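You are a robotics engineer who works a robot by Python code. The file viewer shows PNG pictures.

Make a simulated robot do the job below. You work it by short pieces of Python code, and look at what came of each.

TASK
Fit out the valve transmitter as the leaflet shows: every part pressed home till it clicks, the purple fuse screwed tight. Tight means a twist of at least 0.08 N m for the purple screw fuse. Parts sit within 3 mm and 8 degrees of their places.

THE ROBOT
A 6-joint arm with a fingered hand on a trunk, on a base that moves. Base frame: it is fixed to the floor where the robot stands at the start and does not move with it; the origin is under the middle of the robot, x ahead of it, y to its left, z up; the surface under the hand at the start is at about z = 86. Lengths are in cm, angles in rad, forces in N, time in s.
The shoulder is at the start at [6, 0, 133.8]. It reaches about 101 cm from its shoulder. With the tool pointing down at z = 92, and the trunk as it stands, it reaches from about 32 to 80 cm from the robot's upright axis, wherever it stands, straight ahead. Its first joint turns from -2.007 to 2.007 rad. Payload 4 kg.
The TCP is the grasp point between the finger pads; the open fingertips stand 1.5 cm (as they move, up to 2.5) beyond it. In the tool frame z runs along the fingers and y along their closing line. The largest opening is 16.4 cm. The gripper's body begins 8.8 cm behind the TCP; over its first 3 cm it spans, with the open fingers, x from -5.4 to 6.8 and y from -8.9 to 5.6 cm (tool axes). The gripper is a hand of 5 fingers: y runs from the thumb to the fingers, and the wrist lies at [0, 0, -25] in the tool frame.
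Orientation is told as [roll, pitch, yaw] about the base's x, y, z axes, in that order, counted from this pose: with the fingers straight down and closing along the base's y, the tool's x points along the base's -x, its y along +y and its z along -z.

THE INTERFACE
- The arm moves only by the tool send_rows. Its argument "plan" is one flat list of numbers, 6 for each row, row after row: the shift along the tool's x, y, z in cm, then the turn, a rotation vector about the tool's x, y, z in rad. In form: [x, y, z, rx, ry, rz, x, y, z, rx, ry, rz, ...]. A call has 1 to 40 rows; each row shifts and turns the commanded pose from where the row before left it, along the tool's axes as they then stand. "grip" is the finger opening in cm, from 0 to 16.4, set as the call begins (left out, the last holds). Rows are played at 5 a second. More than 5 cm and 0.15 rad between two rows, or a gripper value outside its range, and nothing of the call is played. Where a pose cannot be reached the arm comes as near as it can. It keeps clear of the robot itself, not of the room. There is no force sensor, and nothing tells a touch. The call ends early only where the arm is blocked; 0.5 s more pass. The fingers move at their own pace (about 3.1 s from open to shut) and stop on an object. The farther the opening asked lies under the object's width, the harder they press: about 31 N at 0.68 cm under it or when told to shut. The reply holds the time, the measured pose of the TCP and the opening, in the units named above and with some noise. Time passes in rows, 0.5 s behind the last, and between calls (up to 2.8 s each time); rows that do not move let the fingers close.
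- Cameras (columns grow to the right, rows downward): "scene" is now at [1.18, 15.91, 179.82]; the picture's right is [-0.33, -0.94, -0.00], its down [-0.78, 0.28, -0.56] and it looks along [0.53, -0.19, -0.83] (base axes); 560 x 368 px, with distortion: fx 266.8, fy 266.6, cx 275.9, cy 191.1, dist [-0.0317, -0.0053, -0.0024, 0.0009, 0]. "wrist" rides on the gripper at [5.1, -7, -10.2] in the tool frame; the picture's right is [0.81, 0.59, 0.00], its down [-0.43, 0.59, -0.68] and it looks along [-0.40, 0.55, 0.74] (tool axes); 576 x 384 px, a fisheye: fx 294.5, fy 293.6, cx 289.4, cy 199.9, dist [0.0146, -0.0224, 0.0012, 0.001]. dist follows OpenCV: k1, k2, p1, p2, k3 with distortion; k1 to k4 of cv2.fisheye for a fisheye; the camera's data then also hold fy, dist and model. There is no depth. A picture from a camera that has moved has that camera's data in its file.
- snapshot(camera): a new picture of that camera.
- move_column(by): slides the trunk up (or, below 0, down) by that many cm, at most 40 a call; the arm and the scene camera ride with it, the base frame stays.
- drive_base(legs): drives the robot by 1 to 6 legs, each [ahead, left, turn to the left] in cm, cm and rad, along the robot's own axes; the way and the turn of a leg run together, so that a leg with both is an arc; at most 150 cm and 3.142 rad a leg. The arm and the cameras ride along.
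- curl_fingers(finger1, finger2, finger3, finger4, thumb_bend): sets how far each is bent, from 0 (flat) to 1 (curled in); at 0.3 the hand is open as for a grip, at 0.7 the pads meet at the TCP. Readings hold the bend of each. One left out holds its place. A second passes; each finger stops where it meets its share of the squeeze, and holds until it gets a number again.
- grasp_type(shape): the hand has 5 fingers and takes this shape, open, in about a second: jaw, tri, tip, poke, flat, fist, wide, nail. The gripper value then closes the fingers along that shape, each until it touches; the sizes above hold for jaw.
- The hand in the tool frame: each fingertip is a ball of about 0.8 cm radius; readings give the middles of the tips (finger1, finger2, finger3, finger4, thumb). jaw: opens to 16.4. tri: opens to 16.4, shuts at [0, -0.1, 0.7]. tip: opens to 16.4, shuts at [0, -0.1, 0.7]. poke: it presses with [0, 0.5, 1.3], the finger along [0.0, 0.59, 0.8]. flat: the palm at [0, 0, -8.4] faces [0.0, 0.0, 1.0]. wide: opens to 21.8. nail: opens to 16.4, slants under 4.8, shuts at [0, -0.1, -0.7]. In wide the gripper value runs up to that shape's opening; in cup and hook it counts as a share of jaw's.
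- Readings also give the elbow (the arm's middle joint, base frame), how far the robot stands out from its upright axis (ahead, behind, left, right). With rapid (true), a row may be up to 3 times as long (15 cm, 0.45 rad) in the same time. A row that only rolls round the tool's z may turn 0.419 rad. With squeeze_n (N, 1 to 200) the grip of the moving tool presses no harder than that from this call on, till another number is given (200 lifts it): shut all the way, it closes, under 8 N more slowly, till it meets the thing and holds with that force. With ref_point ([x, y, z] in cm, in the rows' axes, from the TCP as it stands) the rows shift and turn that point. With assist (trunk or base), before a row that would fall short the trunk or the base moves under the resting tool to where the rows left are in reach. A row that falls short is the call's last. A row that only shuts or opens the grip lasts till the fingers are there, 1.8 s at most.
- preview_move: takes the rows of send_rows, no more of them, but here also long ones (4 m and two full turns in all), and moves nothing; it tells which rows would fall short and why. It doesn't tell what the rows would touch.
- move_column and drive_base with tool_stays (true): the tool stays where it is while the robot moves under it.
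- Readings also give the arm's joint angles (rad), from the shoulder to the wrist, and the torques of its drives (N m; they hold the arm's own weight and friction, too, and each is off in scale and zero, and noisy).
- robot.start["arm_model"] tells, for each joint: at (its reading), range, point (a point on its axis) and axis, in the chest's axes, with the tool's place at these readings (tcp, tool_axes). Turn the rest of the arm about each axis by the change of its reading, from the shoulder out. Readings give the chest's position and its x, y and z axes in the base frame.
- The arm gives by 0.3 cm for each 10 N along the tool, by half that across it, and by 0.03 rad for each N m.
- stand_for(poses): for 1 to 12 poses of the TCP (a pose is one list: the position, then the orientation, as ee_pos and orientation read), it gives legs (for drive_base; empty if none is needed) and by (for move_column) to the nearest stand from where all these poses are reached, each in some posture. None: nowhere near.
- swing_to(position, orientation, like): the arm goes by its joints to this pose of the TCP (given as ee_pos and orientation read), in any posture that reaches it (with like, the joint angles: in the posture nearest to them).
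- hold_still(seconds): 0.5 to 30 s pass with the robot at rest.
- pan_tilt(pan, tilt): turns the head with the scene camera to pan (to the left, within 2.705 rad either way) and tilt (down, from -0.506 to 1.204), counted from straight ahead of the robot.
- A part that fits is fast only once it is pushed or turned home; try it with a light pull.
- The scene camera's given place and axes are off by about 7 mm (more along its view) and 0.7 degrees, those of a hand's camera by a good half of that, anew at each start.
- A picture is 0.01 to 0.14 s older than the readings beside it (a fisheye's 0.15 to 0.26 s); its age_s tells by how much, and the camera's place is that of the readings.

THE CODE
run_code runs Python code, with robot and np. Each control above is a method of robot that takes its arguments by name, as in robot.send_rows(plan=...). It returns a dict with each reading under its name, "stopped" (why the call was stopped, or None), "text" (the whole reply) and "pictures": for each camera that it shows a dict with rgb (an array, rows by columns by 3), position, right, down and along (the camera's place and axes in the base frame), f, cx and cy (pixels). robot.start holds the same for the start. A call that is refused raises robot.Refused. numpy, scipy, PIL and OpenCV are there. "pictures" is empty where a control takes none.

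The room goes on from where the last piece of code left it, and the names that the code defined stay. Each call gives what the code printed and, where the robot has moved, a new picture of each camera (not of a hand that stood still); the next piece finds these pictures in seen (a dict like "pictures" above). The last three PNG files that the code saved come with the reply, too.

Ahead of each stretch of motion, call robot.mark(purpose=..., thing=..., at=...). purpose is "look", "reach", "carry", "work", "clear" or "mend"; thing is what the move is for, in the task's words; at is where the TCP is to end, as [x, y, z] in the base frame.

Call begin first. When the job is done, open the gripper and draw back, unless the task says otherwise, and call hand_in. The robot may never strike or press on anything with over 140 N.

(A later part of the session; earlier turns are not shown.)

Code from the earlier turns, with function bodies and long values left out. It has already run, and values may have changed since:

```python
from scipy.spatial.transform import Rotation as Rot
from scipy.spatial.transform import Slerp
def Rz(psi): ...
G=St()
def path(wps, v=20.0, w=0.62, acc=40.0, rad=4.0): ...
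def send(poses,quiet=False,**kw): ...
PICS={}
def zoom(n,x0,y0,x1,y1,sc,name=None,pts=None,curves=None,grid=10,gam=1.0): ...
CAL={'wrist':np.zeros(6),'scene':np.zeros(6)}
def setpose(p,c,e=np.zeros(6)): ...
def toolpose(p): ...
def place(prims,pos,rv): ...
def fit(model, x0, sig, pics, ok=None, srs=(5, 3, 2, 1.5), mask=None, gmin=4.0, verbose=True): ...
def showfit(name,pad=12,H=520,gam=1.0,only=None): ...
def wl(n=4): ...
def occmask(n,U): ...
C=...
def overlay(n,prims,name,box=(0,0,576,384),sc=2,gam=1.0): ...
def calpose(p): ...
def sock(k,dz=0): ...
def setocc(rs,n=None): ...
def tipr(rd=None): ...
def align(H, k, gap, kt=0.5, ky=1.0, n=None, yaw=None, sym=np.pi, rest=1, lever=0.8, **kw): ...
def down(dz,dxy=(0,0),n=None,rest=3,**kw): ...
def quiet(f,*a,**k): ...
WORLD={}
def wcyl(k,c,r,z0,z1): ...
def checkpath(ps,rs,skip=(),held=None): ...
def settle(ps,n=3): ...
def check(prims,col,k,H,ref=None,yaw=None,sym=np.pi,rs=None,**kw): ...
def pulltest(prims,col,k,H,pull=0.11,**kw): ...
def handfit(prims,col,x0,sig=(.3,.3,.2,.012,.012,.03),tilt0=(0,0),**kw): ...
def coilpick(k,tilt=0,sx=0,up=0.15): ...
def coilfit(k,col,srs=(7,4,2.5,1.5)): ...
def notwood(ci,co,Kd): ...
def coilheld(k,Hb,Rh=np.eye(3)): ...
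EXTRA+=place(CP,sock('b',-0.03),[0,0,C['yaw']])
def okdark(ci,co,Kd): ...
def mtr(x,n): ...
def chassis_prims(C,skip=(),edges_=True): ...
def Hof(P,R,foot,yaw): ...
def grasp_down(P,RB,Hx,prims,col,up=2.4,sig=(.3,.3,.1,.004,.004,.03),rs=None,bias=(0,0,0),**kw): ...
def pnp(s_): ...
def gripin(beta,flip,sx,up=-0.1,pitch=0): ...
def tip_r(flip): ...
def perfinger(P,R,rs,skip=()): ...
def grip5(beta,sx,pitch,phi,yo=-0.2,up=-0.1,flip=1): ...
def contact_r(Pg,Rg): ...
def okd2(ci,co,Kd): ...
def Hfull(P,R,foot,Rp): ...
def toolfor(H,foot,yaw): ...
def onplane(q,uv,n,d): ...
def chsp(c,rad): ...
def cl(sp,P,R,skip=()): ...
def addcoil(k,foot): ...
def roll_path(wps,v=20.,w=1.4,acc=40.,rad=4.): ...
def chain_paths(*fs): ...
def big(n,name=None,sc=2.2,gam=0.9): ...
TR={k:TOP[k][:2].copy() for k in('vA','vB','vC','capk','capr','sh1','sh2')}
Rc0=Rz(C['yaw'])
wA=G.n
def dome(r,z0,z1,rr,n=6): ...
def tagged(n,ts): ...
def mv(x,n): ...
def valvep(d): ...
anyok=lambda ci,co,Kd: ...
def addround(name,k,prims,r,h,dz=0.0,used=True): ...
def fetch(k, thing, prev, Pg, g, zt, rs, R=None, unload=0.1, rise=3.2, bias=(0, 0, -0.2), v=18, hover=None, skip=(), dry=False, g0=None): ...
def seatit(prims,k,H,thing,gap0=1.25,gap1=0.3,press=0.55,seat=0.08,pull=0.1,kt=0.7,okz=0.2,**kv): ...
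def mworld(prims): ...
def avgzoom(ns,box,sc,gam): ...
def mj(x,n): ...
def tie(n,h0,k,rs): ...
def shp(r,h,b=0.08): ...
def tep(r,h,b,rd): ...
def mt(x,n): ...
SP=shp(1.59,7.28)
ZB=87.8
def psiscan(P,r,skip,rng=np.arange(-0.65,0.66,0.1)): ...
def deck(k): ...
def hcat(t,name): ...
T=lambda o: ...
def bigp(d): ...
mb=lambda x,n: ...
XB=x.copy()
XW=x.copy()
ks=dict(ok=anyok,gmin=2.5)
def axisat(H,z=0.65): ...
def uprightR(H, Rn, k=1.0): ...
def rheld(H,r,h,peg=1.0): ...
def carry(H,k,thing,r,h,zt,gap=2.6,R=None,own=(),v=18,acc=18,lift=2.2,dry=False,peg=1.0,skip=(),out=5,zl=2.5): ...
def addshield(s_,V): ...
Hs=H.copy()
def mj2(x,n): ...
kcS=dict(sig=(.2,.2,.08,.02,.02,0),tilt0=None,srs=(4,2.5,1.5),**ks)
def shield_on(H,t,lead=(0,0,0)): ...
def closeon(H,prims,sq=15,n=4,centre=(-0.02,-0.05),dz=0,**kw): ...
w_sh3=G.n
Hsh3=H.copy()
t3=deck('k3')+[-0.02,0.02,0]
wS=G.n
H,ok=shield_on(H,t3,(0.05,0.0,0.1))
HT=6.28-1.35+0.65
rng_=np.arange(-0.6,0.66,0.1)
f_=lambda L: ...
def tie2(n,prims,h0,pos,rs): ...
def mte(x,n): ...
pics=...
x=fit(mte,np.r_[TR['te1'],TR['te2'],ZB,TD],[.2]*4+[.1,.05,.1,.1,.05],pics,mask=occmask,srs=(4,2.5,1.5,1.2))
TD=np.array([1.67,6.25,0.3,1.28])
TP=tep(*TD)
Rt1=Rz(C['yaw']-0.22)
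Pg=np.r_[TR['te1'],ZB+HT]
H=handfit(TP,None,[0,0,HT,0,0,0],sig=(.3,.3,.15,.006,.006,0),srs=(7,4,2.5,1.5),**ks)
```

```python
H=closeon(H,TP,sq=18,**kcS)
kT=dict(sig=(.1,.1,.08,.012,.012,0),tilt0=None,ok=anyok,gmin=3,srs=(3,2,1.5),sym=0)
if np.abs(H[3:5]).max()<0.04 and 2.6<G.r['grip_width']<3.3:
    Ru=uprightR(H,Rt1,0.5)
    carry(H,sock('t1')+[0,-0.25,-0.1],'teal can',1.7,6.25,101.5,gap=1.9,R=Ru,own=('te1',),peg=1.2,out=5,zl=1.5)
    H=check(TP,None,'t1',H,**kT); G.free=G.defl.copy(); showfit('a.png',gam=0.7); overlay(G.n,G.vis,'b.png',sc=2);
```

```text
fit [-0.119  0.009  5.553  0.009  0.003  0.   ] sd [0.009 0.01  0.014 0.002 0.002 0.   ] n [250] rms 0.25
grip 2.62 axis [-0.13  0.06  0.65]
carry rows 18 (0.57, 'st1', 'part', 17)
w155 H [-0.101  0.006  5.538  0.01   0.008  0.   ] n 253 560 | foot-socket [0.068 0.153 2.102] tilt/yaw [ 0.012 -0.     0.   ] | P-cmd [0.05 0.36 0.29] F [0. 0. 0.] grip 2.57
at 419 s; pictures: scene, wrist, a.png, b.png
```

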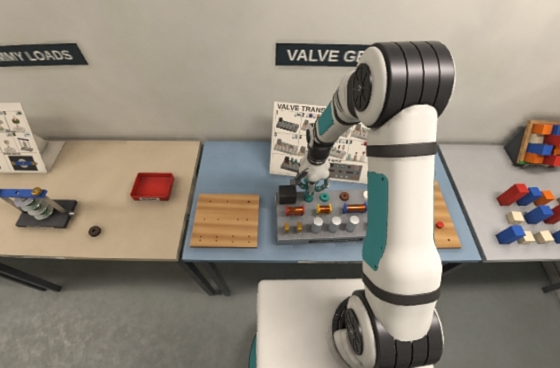

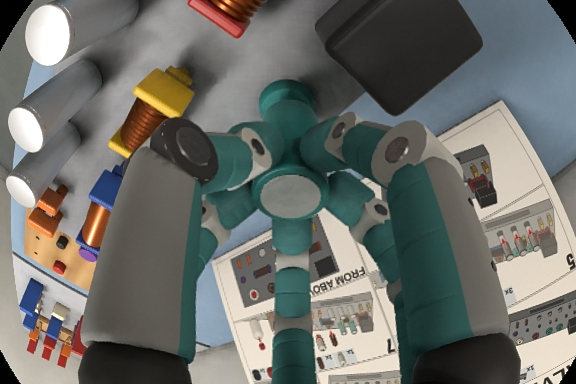

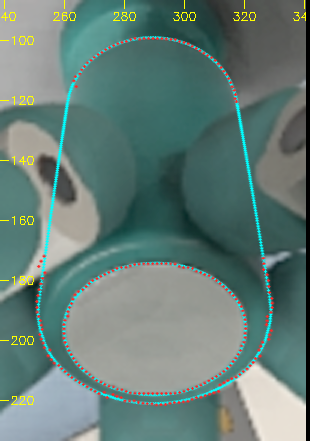

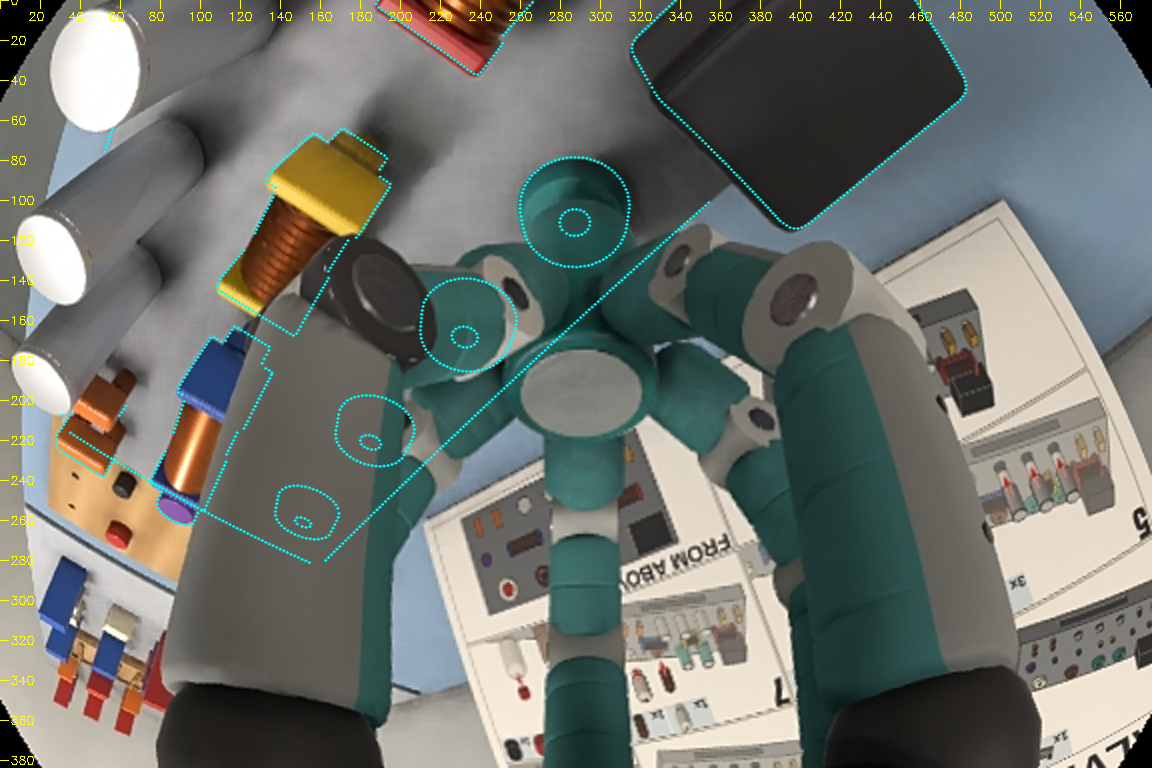

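```python
def seatit(prims,k,H,thing,gap0=1.3,gap1=0.3,press=0.7,seat=0.05,pull=0.09,kt=0.7,okz=0.2,lead=(0,0.05,0.05),**kv):
    t=sock(k) if isinstance(k,str) else np.array(k)
    align(H,t+lead,gap0,kt=kt,rest=3,sym=0); G.ref=G.r
    H=check(prims,None,t,H,**kv); G.free=G.defl.copy()
    if np.hypot(*G.e[:2])>0.25: print('too far off'); return H,False
    down(G.e[2]-gap1,-G.e[:2]*0.75); H=check(prims,None,t,H,G.ref,**kv)
    if G.e[2]>gap1+0.36: print('blocked'); return H,False
    robot.mark(purpose='work',thing=thing,at=list(G.P-[0,0,0.9]))
    if abs(G.F[2])<3: G.free=G.defl.copy()
    down(G.e[2]-seat+press-max(0,G.defl[2]-G.free[2])); H=check(prims,None,t,H,G.ref,**kv)
    if G.e[2]>seat+okz: return H,False
    return pulltest(prims,None,t,H,pull=pull,**kv),True
wT=G.n
H,ok=seatit(TP,'t1',H,'teal can',**kT); print(ok); showfit('a.png',gam=0.7)
```

```text
w156 H [-0.1    0.001  5.532  0.01   0.008  0.   ] n 252 605 | foot-socket [-0.035  0.031  1.357] tilt/yaw [-0.005  0.005  0.   ] | P-cmd [0.05 0.38 0.29] F [0. 0. 0.] grip 2.57
w157 H [-0.073 -0.102  5.511  0.031  0.014  0.   ] n 252 589 | foot-socket [0.005 0.061 0.478] tilt/yaw [0.017 0.014 0.   ] | P-cmd [0.11 0.33 0.45] F [ 2.8 -1.8 -8.9] grip 2.63
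w158 H [-0.082 -0.093  5.44   0.023  0.011  0.   ] n 253 560 | foot-socket [-0.031  0.131  0.322] tilt/yaw [0.007 0.003 0.   ] | P-cmd [0.04 0.43 1.19] F [  5.7  -5.7 -26.6] grip 2.62
False
at 423 s; pictures: scene, wrist, a.png
```

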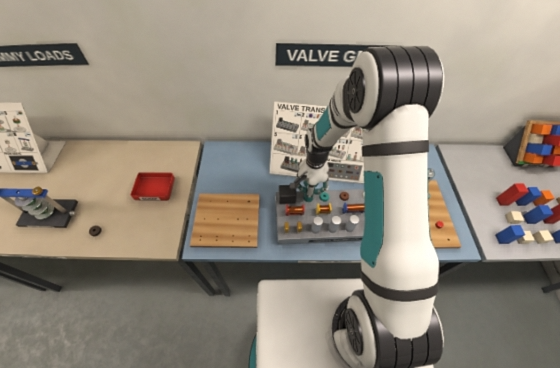

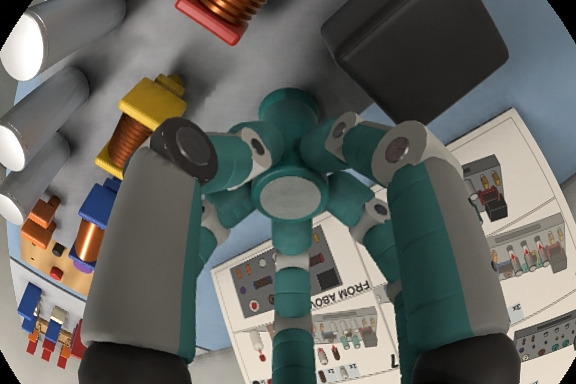

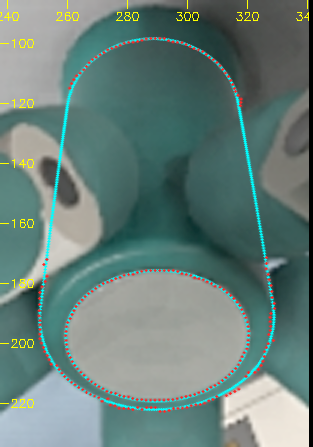

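```python
hcat([zoom(n,255,75,325,130,7,gam=0.6) for n in('w156','w157','w158')],'a.png')
for n in('w153','w154'): print(n,PICS[n]['P'],calpose(PICS[n])[0],PICS[n]['cmd'][0])
for n in('w129','w137','w145','w106','w114','w121'): print(n,PICS[n]['P'].round(2),PICS[n]['cmd'][0].round(2))
for n in('w155','w156','w157','w158'):
    p=PICS[n]; print(n,'located',p['P'].round(2),'reading',toolpose(p)[0].round(2),'cmd',p['cmd'][0].round(2))
overlay(G.n,G.vis,'b.png',sc=2);
```

```text
w153 [ 52.877 -41.18   93.442] [ 52.877 -41.18   93.442] [ 52.671 -41.085  93.18 ]
w154 [ 52.915 -40.948  93.477] [ 52.915 -40.948  93.477] [ 52.704 -41.097  93.18 ]
w129 [ 45.94 -42.07  94.89] [ 45.69 -41.88  94.48]
w137 [ 44.92 -47.64  94.78] [ 44.54 -47.69  94.33]
w145 [ 49.06 -53.08  94.79] [ 48.78 -53.04  94.38]
w106 [ 37.88 -35.58  91.71] [ 37.83 -35.57  91.44]
w114 [ 35.5  -42.14  91.58] [ 35.37 -42.1   91.49]
w121 [ 33.32 -48.44  91.85] [ 32.99 -48.42  91.54]
w155 located [ 65.9   -4.39 100.92] reading [ 65.74  -4.61 100.87] cmd [ 65.84  -4.75 100.63]
w156 located [ 65.83  -4.42 100.17] reading [ 65.66  -4.66 100.21] cmd [65.78 -4.81 99.88]
w157 located [65.91 -4.5  99.27] reading [65.83 -4.66 99.24] cmd [65.8  -4.83 98.82]
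w158 located [65.84 -4.4  99.04] reading [65.83 -4.54 98.85] cmd [65.8  -4.83 97.86]
at 423 s; pictures: a.png, b.png
```

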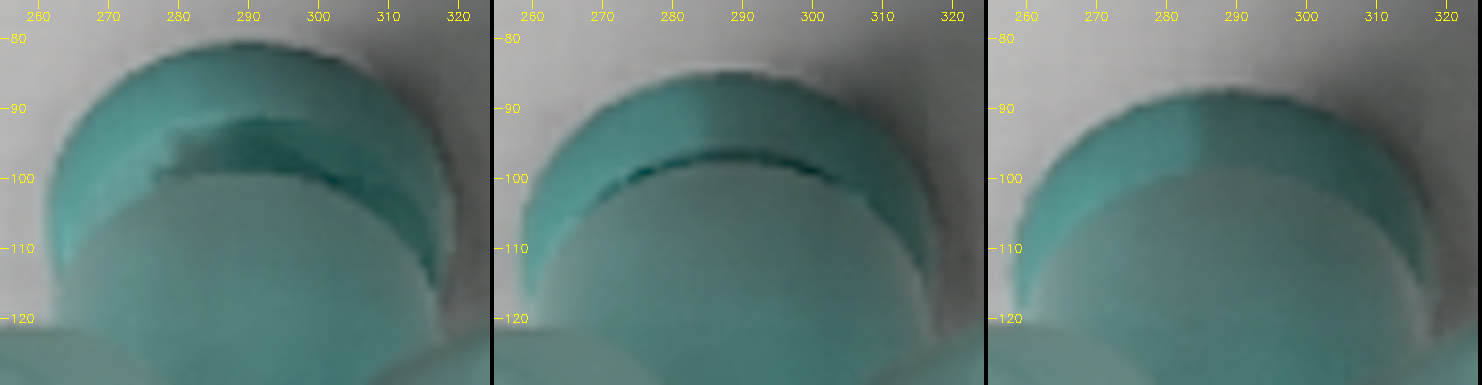

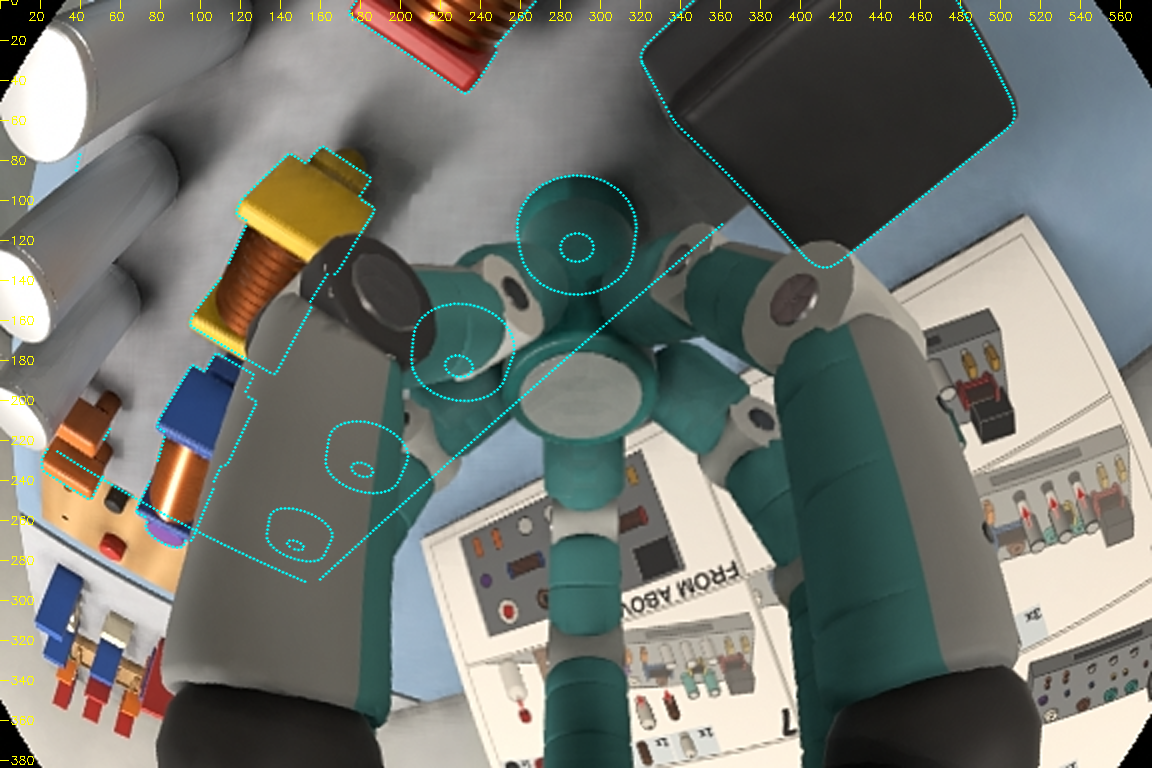

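```python
e0=G.e[2]; down(-0.98,n=3); H=check(TP,None,'t1',H,G.ref,**kT); print(G.defl-G.free,G.e[2]-e0)
hcat([zoom(n,255,75,325,130,7,gam=0.6) for n in('w158',G.n)],'a.png')
```

```text
w159 H [-0.042 -0.091  5.528  0.022  0.017  0.   ] n 253 577 | foot-socket [-0.063  0.047  0.279] tilt/yaw [0.02  0.006 0.   ] | P-cmd [0.02 0.27 0.25] F [ 2.2 -4.1 -2. ] grip 2.56
[-0.031 -0.114 -0.034] -0.04345636984265866
at 425 s; pictures: scene, wrist, a.png
```

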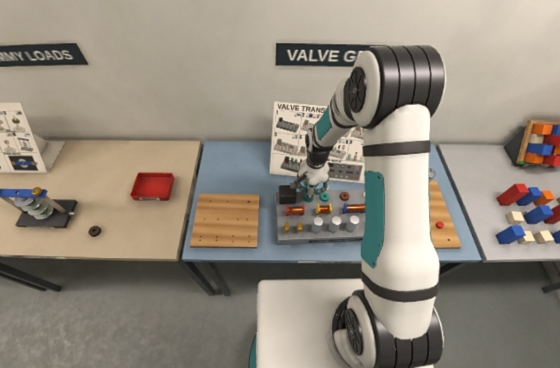

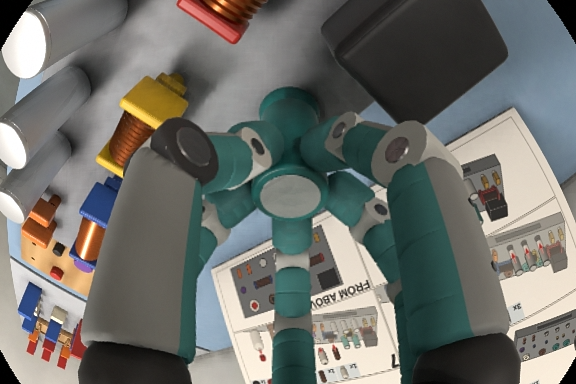

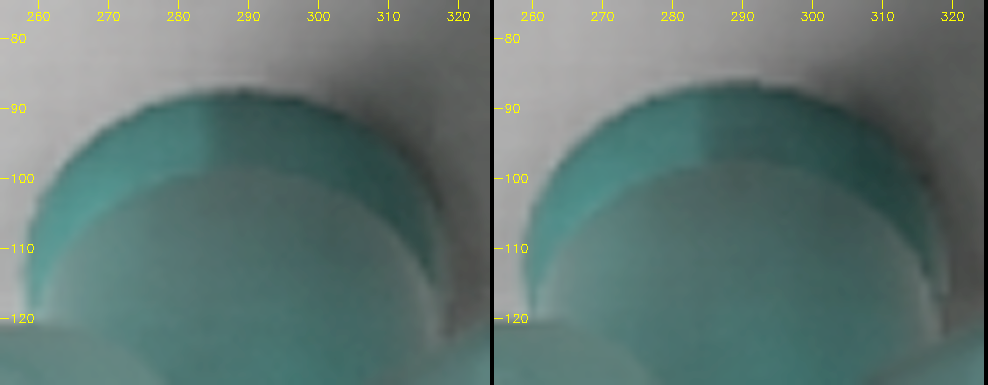

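```python
e0=G.e[2]; down(-0.12,n=1); H=check(TP,None,'t1',H,G.ref,**kT); print(G.defl-G.free,G.e[2]-e0)
hcat([zoom(n,255,75,325,130,7,gam=0.6) for n in('w159',G.n)],'a.png')
# shields from the side
ns=['w155','w156','w157']
for k in('k1','k2','k3'):
    x=fit(mworld(SP),np.r_[deck(k)+[0,0,0.15],0,0],[.05,.05,.3,.01,.01],ns,srs=(4,3,2,1.2),gmin=2.5,verbose=False); print('shield',k,(x[:3]-deck(k)).round(3),x[3:].round(3))
hcat([overlay('w155',[a for k in('k1','k2','k3') for a in place(SP,deck(k)+[0,0,0.15],[0,0,0])],None,(0,0,150,220),4,gam=0.9),zoom('w155',0,0,150,220,4,gam=0.9)],'b.png')
```

```text
w160 H [-0.051 -0.087  5.532  0.022  0.016  0.   ] n 252 591 | foot-socket [-0.024  0.096  0.292] tilt/yaw [0.014 0.005 0.   ] | P-cmd [0.05 0.36 0.15] F [ 2.5 -2.5 -1.7] grip 2.55
[-0.002 -0.028 -0.137] 0.01307608753545253
shield k1 [0.005 0.039 0.286] [-0.003  0.012]
shield k2 [-0.041 -0.079  0.18 ] [-0.005  0.012]
shield k3 [-0.026 -0.053  0.125] [-0.004  0.01 ]
at 426 s; pictures: scene, wrist, a.png, b.png
```

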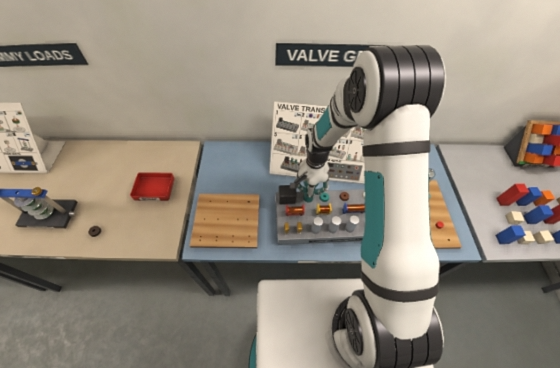

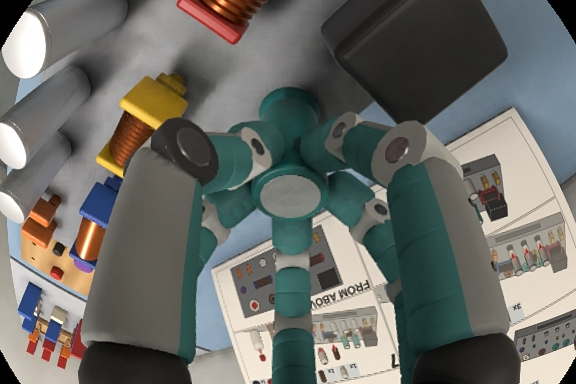

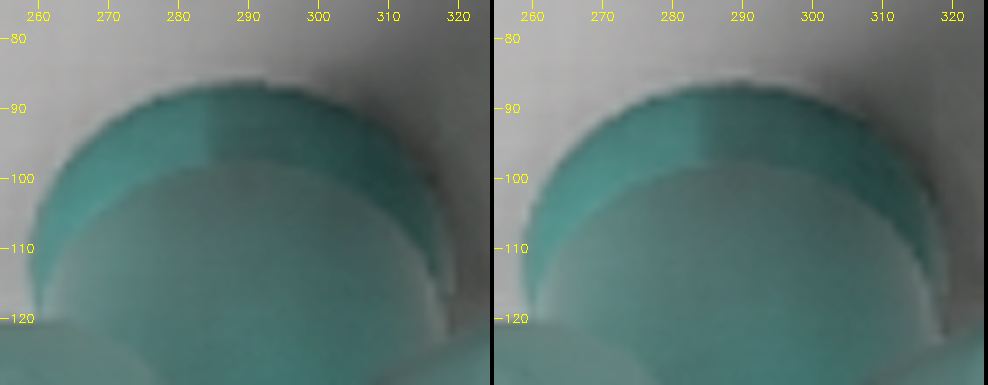

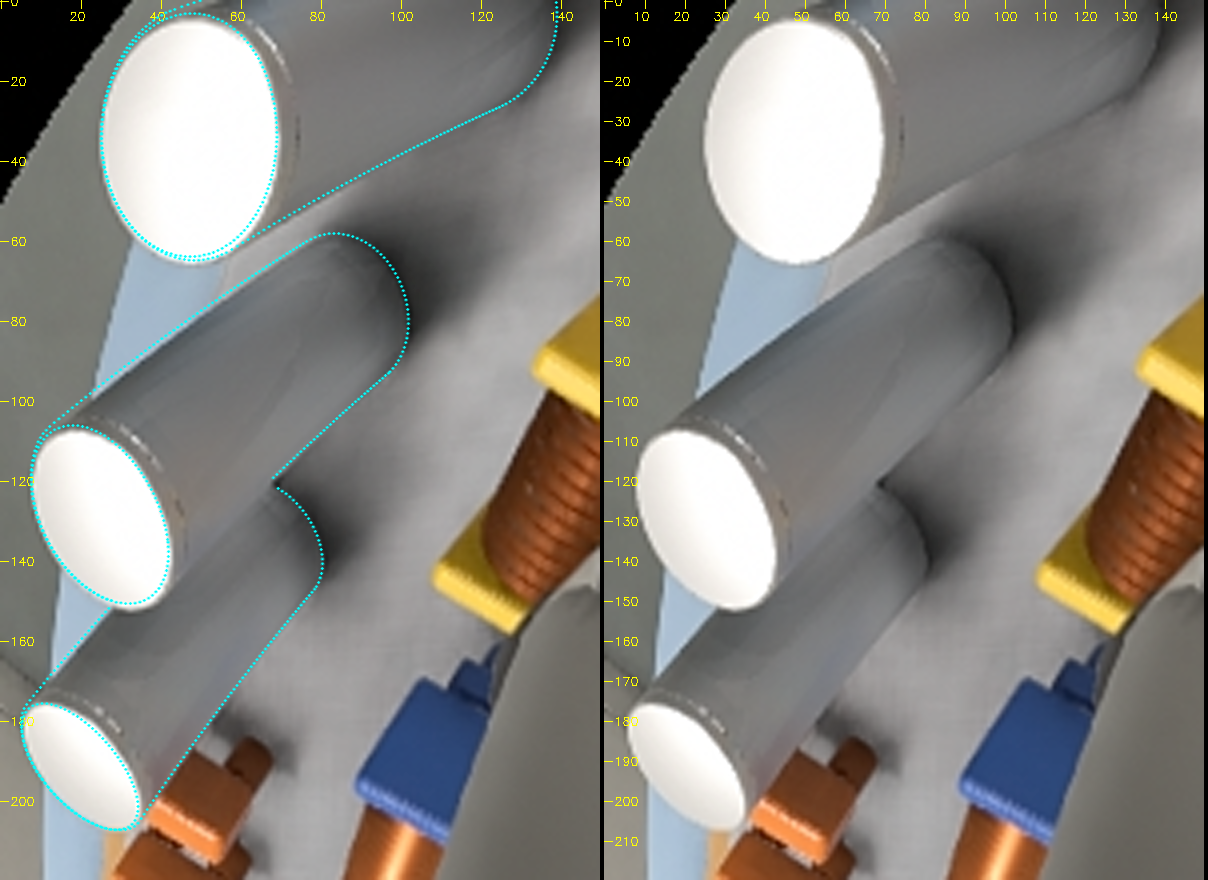

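```python
e0=G.e[2]; down(-0.12,n=1); H=check(TP,None,'t1',H,G.ref,**kT); print(G.defl-G.free,G.e[2]-e0)
hcat([zoom(n,255,75,325,130,7,gam=0.6) for n in('w160',G.n)],'a.png')
```

```text
w161 H [-0.059 -0.096  5.541  0.024  0.015  0.   ] n 250 560 | foot-socket [-0.025  0.129  0.339] tilt/yaw [0.013 0.006 0.   ] | P-cmd [0.05 0.4  0.08] F [ 2.2 -1.6  1.5] grip 2.55
[ 0.003  0.013 -0.202] 0.046913267645791734
at 426 s; pictures: scene, wrist, a.png
```

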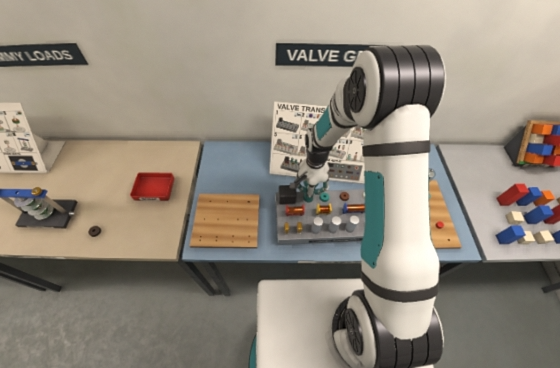

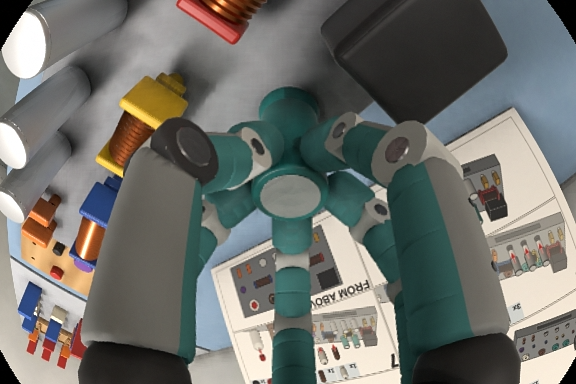

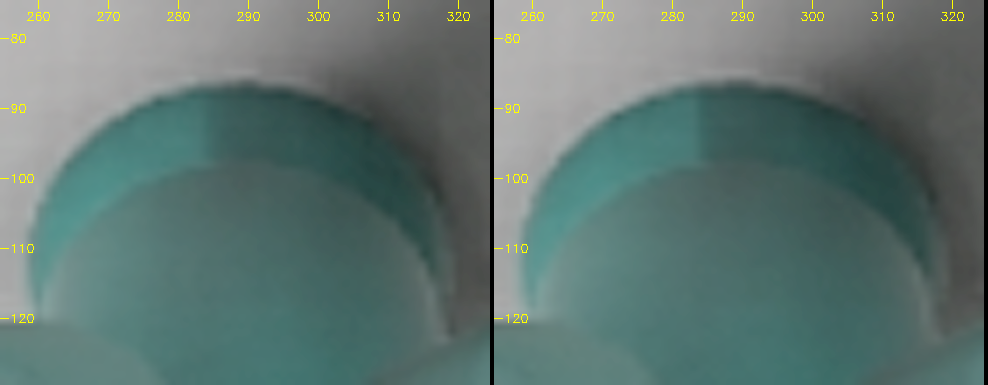

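```python
def addcan(name,k):
    wcyl(name,sock(k),1.7,92,sock(k)[2]+6.4); EXTRA.extend([('occ',X) for _,X in place(TP[:1],sock(k,0.12),[0,0,0])]); 
addcan('T1','t1')
Rt2=Rz(C['yaw']-0.3); Pg=np.r_[TR['te2'],ZB+HT]
fetch('te2','teal can','teal can',Pg,4.5,102.6,3.05,R=Rt2,unload=-0.15,rise=3.2,bias=(0,0.05,-0.2),skip=('T1','te2'),g0=4.2)
p=wl(); setocc(tipr())
H=handfit(TP,None,[0,0,HT,0,0,0],sig=(.3,.3,.15,.006,.006,0),srs=(7,4,2.5,1.5),**ks); showfit('a.png',gam=0.7); print(axisat(H),G.r['fingertips'])
```

```text
fetch rows 21 (1.09, 'trafo', 0, 0)
fit [-0.034 -0.188  5.594  0.002 -0.002  0.   ] sd [0.009 0.011 0.013 0.002 0.002 0.   ] n [268] rms 0.24
[-0.023 -0.177  0.65 ] [[2.88, -1.0, 0.6], [1.74, 2.45, 0.66], [-1.71, 2.54, 0.7], [-2.92, -0.9, 0.61], [0.04, -3.07, 0.57]]
at 433 s; pictures: scene, wrist, a.png
```

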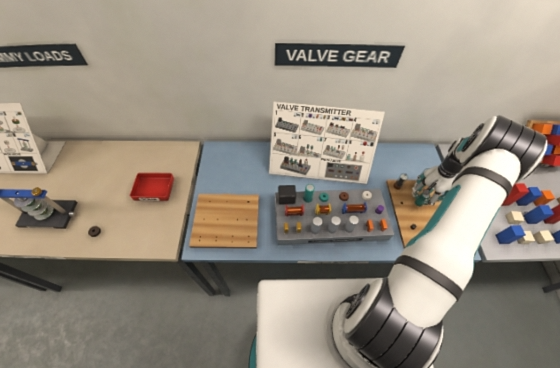

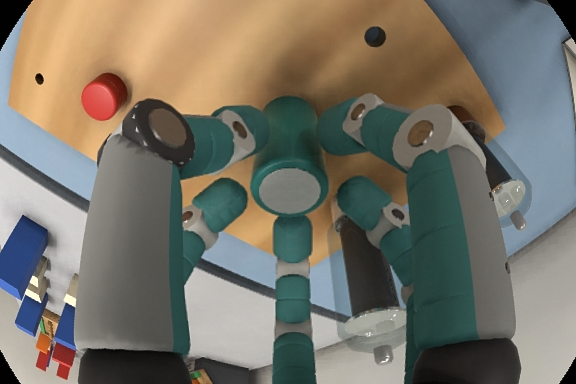

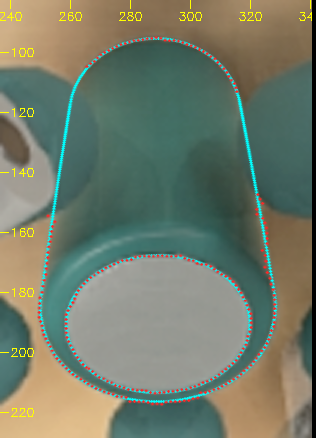

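```python
def carry(H,k,thing,r,h,zt,gap=2.6,R=None,own=(),v=18,acc=18,lift=2.2,dry=False,peg=1.0,skip=(),out=5,zl=2.5,minc=0.3):
    R=Rc0 if R is None else R; tgt=sock(k) if isinstance(k,str) else np.array(k); Pf=tgt-R@H[:3]
    for o in own: WORLD.pop(o,None)
    D=Pf[:2]-G.P[:2]; L=np.linalg.norm(D); u=D/L; ze=max(zt,Pf[2]+gap+0.6); Rs=Slerp([0,1],Rot.from_matrix(np.array([G.R,R])))
    wps=[(G.P+[0,0,lift],G.R),(np.r_[G.P[:2],max(G.P[2]+lift+1.5,zt-zl)],G.R),(np.r_[G.P[:2]+u*out,zt],Rs(0.5*out/L).as_matrix()),(np.r_[Pf[:2]-u*4,ze],R),(np.r_[Pf[:2],ze],R),(Pf+[0,0,gap],R)]
    ps=path(wps,v=v,acc=acc,rad=3.5); hd=rheld(H,r,h,peg); c=checkpath(ps,np.maximum(tipr(),1.7),('trayR',)+tuple(skip),hd)
    print('carry rows',len(ps),c)
    if dry: return ps
    assert c[0]>minc
    robot.mark(purpose='carry',thing=thing,at=list(Pf)); send(settle(ps,3),quiet=True); G.ref=G.r
w_te2=G.n; Hte2=H.copy()
H=closeon(H,TP,sq=18,**kcS)
if np.abs(H[3:5]).max()<0.04 and 2.4<G.r['grip_width']<3.3:
    Ru=uprightR(H,Rz(C['yaw']+0.3),0.5)
    carry(H,sock('t2')+[-0.05,-0.33,-0.1],'teal can',1.7,6.25,101.5,gap=1.8,R=Ru,own=('te2',),peg=1.1,out=5,zl=1.5)
    H=check(TP,None,'t2',H,**kT); G.free=G.defl.copy(); showfit('a.png',gam=0.7); overlay(G.n,G.vis,'b.png',sc=2);
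```

```text
fit [-0.201 -0.085  5.678  0.003 -0.008  0.   ] sd [0.01  0.01  0.014 0.002 0.002 0.   ] n [253] rms 0.25
grip 2.91 axis [-0.16 -0.07  0.65]
carry rows 19 (0.57, 'st2', 'part', 18)
w164 H [-0.08   0.019  5.525 -0.009  0.01   0.   ] n 251 969 | foot-socket [0.193 0.219 2.195] tilt/yaw [ 0.014 -0.016  0.   ] | P-cmd [0.11 0.43 0.34] F [0. 0. 0.] grip 2.94
at 440 s; pictures: scene, wrist, a.png, b.png
```

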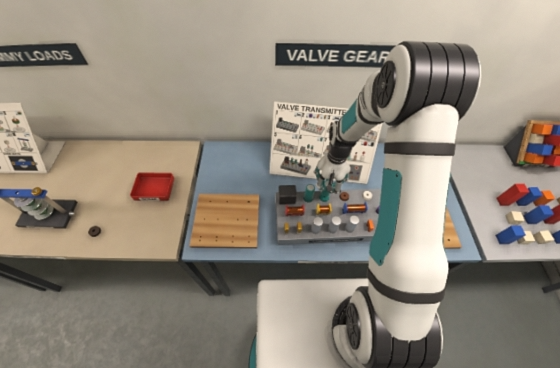

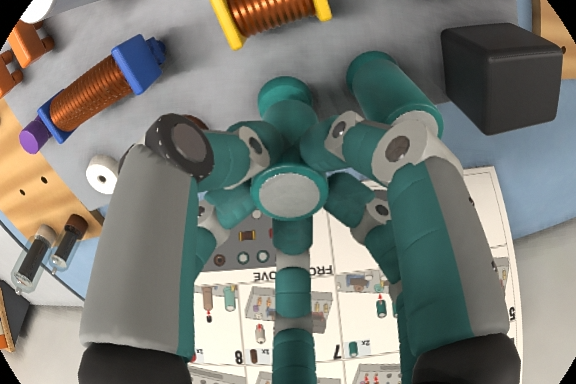

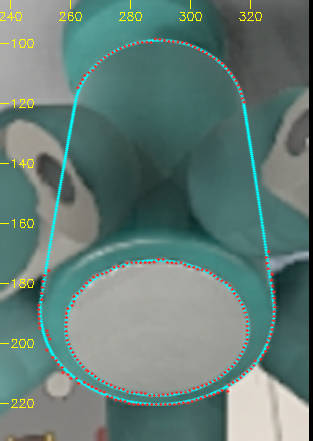

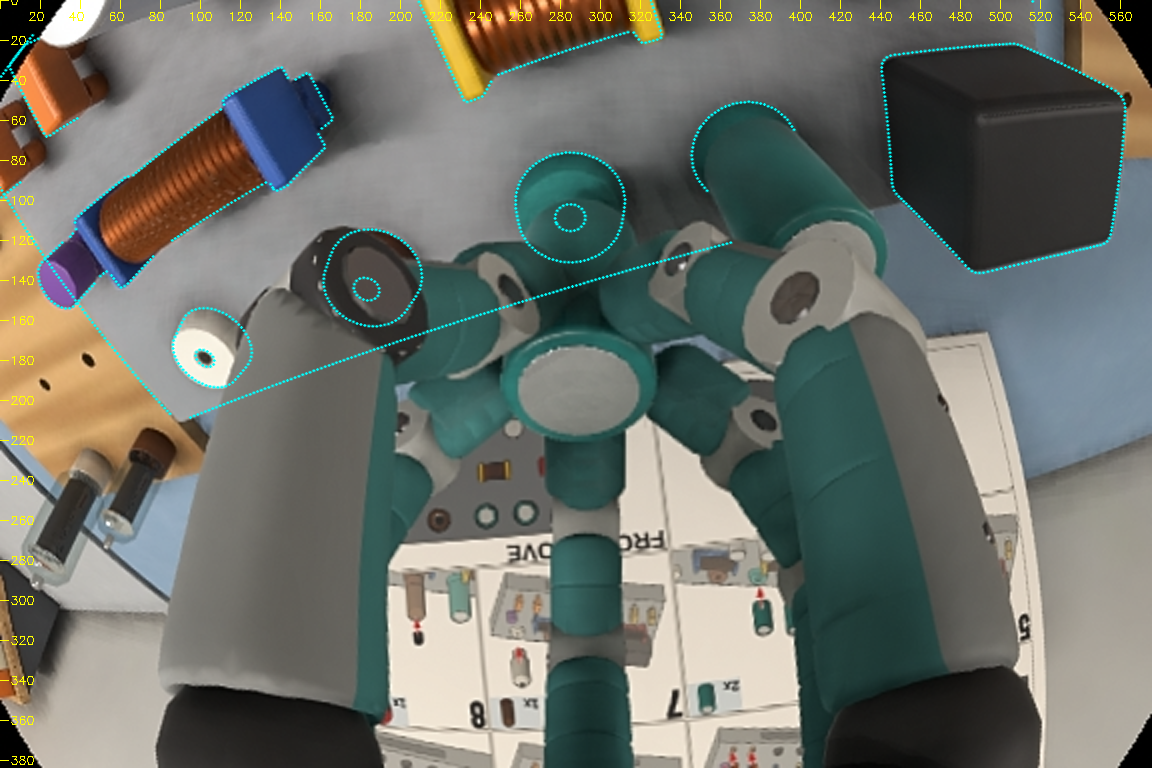

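```python
w_t2=G.n
H,ok=seatit(TP,'t2',H,'teal can',gap0=1.45,gap1=0.45,seat=0.25,press=0.75,pull=0.14,lead=(0.02,0.05,0.03),**kT); print(ok)
m=int(G.n[1:]); hcat([zoom('w%d'%i,255,75,325,130,7,gam=0.6) for i in range(m-2,m+1)],'a.png')
```

```text
w165 H [-0.067 -0.005  5.546 -0.004  0.011  0.   ] n 249 968 | foot-socket [-0.004 -0.058  1.409] tilt/yaw [ 0.003 -0.003  0.   ] | P-cmd [0.09 0.32 0.29] F [0. 0. 0.] grip 2.95
w166 H [-0.027 -0.057  5.492  0.011  0.017  0.   ] n 254 947 | foot-socket [-0.075  0.08   0.747] tilt/yaw [0.01  0.011 0.   ] | P-cmd [0.07 0.37 0.53] F [ 1.  -0.9 -8.7] grip 2.99
w167 H [-0.018 -0.014  5.445  0.001  0.016  0.   ] n 253 944 | foot-socket [-0.074  0.09   0.295] tilt/yaw [ 0.009 -0.     0.   ] | P-cmd [0.01 0.37 1.04] F [  2.4  -3.8 -21.8] grip 3.03
w168 H [-0.037 -0.011  5.5   -0.003  0.014  0.   ] n 252 944 | foot-socket [-0.076  0.1    0.323] tilt/yaw [ 0.006 -0.001  0.   ] | P-cmd [0.02 0.4  0.14] F [ 1.9 -1.3 -1.1] grip 2.94
pull: give -0.16, part rose 0.03
True
at 446 s; pictures: scene, wrist, a.png
```

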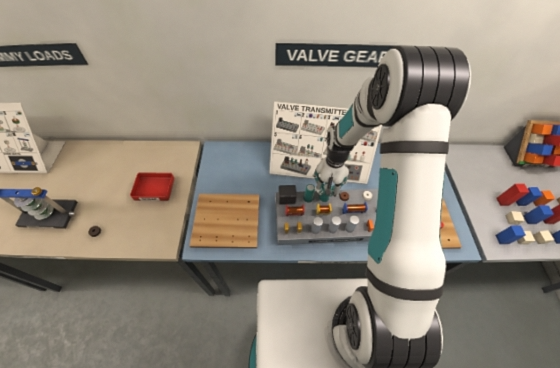

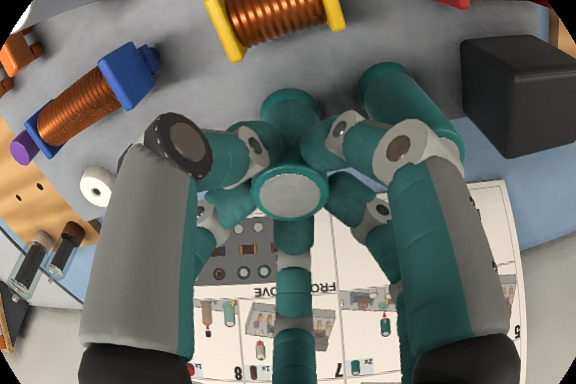

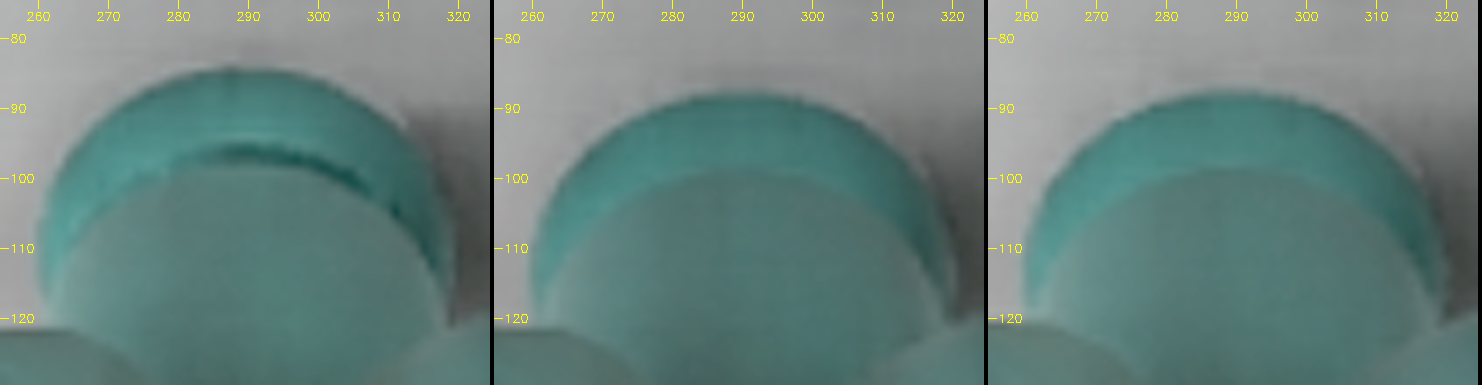

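```python
def rot180(a): return np.ascontiguousarray(a[::-1,::-1])
hcat([rot180(zoom('w168',190,225,285,384,6,grid=0)),rot180(zoom('w159',225,230,345,384,6,grid=0))],'a.png')
hcat([zoom('w103',220,238,275,290,8,gam=0.7),zoom('w99',220,208,275,260,8,gam=0.7),zoom('w168',70,160,125,212,8)],'b.png')
hcat([zoom('w168',0,210,100,310,7,gam=0.7),zoom('w162',430,90,545,240,5,gam=0.7)],'c.png')
```

```text
at 446 s; pictures: a.png, b.png, c.png
```

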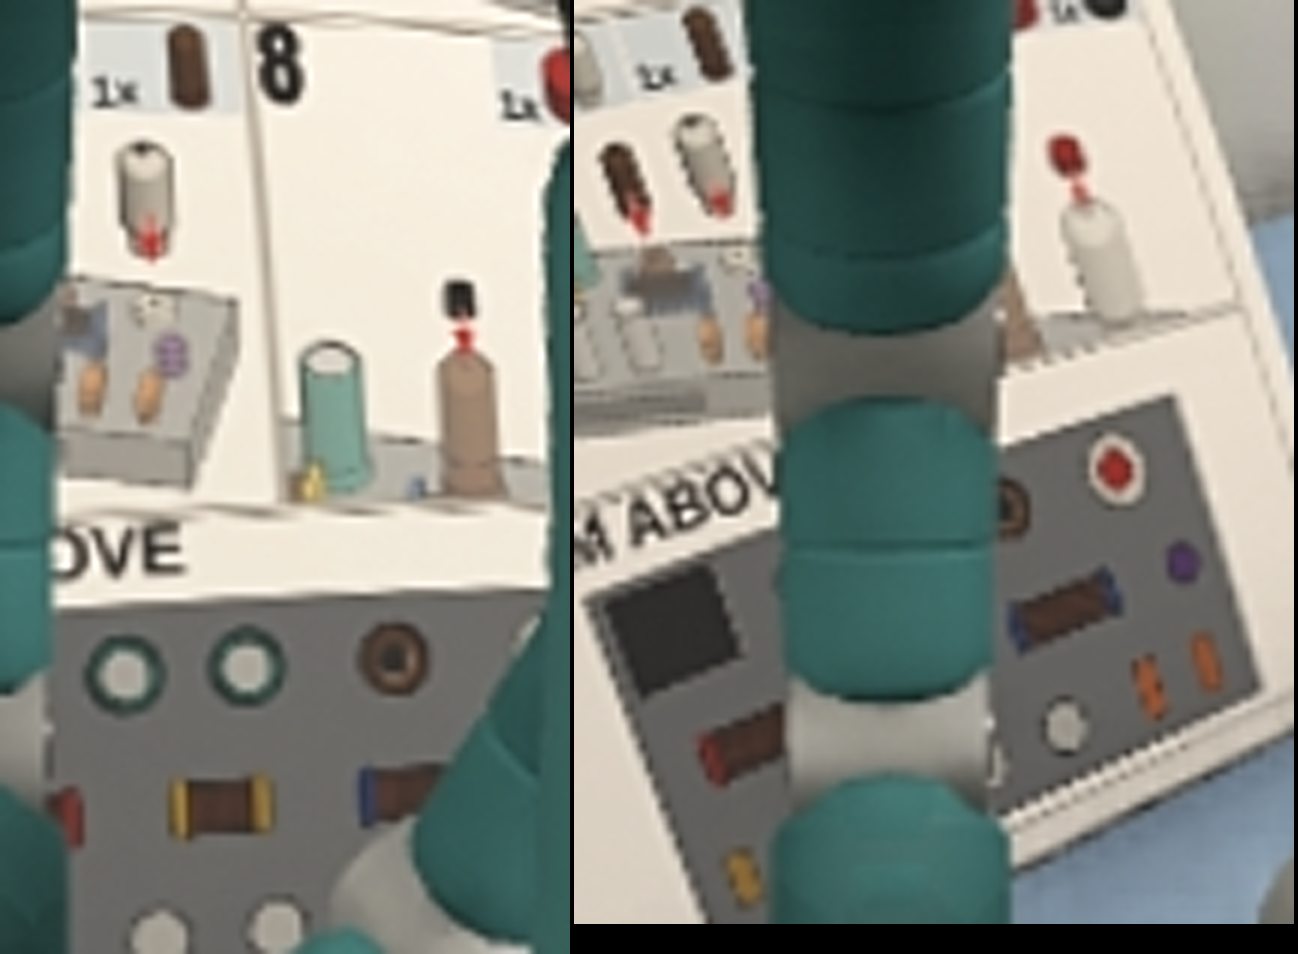

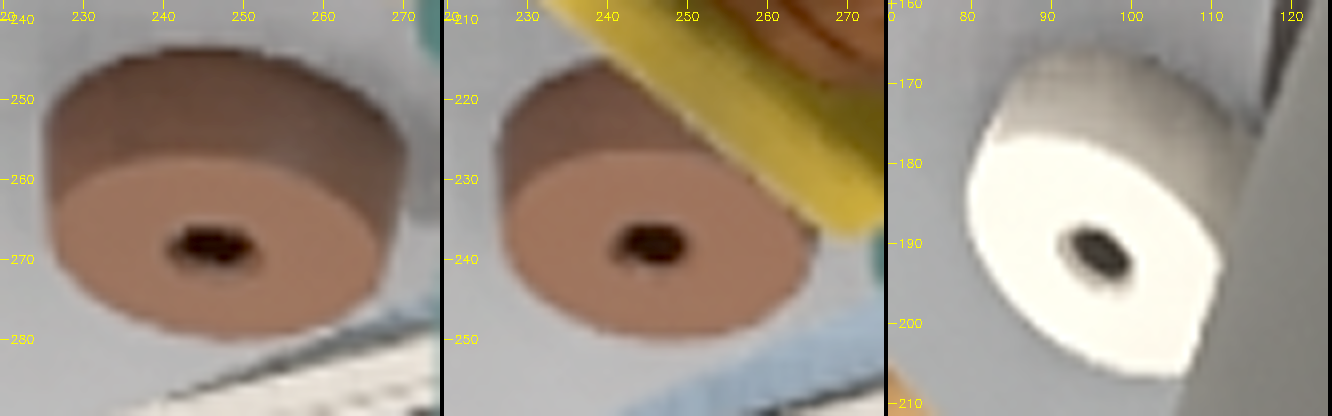

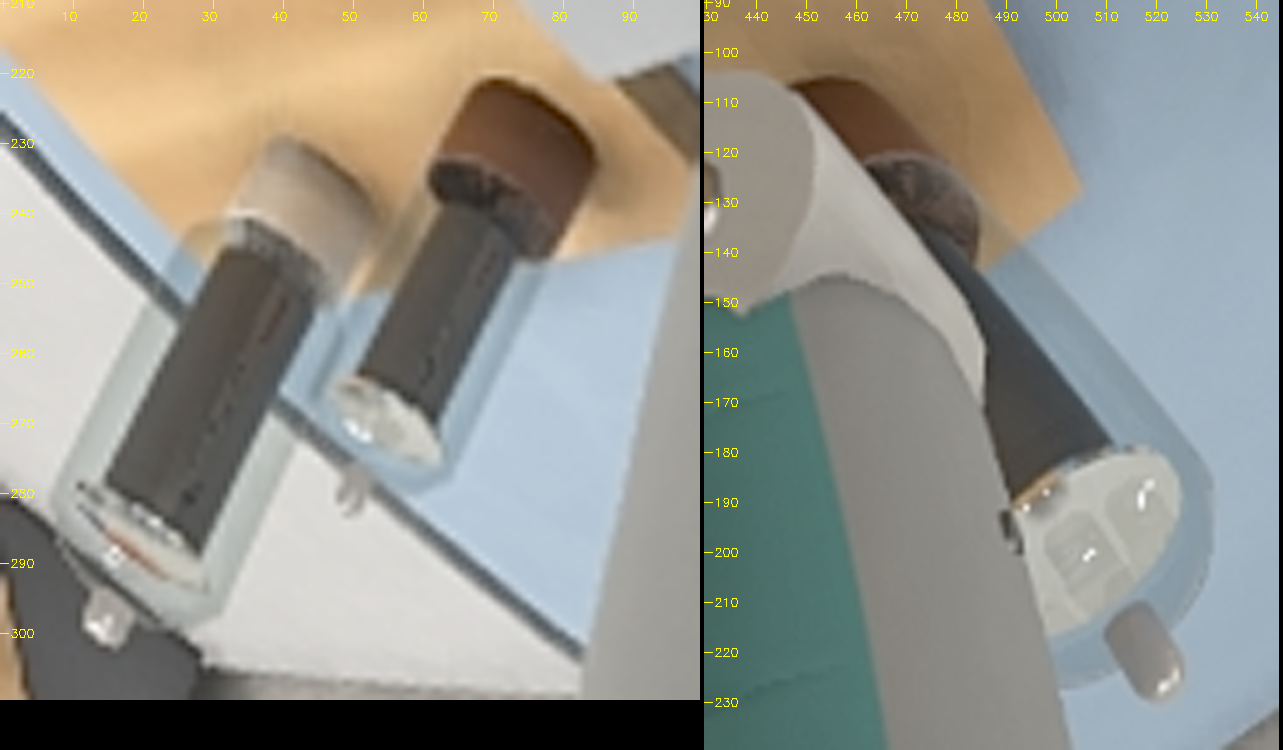

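```python
tie2(w_te2,TP,Hte2,np.r_[TR['te2'],ZB+0.1],[3.05]*5)
def wp(ns,ts):
    out=[]
    for n in ns:
        for q in tagged(n,ts):
            if 'occ' not in q: q['occ']=np.zeros((384,576),bool)
            out.append(q)
    return out
x=fit(mb,XB,[.2,.2,.05,.05,.1,.05,.2,.2,.05,.1,.1,.05,.1,0],wp(['w123','w128','w164','w168',w_te2,'w131'],[0,1]),mask=occmask,srs=(3,2,1.5,1.2),gmin=2.5); XB=x.copy()
G.fit=G.fit[4:10]; showfit('a.png',gam=0.8)
x=fit(mb,XW,[.2,.2,.05,.1,.2,.1,.2,.2,.1,.1,.2,.05,.2,0.1],wp([wA,'w164','w168',w_te2,'w129','w137'],[0,1]),mask=occmask,srs=(4,3,2,1.5,1.2),gmin=2.5); XW=x.copy()
G.fit=G.fit[2:10]; showfit('b.png',gam=0.8)
TR['brown']=XB[:2].copy(); TR['white']=XW[:2].copy(); wcyl('brown',TR['brown'],1.6,87,96.8); wcyl('white',TR['white'],2.3,87,99.2)
addcan('T2','t2')
HB=6.15
print('brown',f_(psiscan(np.r_[TR['brown'],XB[2]+HB],3.0,('brown',),rng_)))
print('br   ',f_(psiscan(sock('br',HB-0.2),2.9,(),rng_)))
```

```text
w162 [0.236 0.162 0.08 ]
fit [ 60.321 -44.098  87.811   1.57    1.888   1.599   7.909   0.982   0.947   1.308   6.913   0.283   8.71    0.1  ] sd [0.005 0.006 0.011 0.007 0.028 0.006 0.04  0.078 0.006 0.011 0.015 0.014 0.019 0.   ] n [85, 91, 86, 91, 92, 93, 93, 94, 101, 116, 59, 68] rms 0.27
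fit [ 57.14  -52.513  87.849   1.691   2.084   2.283  10.905   1.432   1.363   1.868   9.514   0.488  11.602   0.826] sd [0.006 0.008 0.014 0.007 0.04  0.004 0.024 0.045 0.004 0.011 0.015 0.011 0.018 0.043] n [119, 132, 104, 116, 106, 115, 147, 144, 178, 202, 86, 73] rms 0.30
brown -0.6:0.91whi -0.5:1.41whi -0.4:1.95whi -0.3:1.77whi -0.2:1.24whi -0.1:0.75whi -0.0:0.34whi 0.1:0.03whi 0.2:-0.14whi 0.3:-0.16whi 0.4:-0.02whi 0.5:0.26whi 0.6:0.65whi
br    -0.6:1.37T2 -0.5:1.17T2 -0.4:1.05T2 -0.3:1.02T2 -0.2:1.08T2 -0.1:1.22T2 -0.0:1.43T2 0.1:1.71T2 0.2:1.92COI 0.3:1.99COI 0.4:2.08COI 0.5:1.80T2 0.6:1.51T2
at 446 s; pictures: a.png, b.png
```

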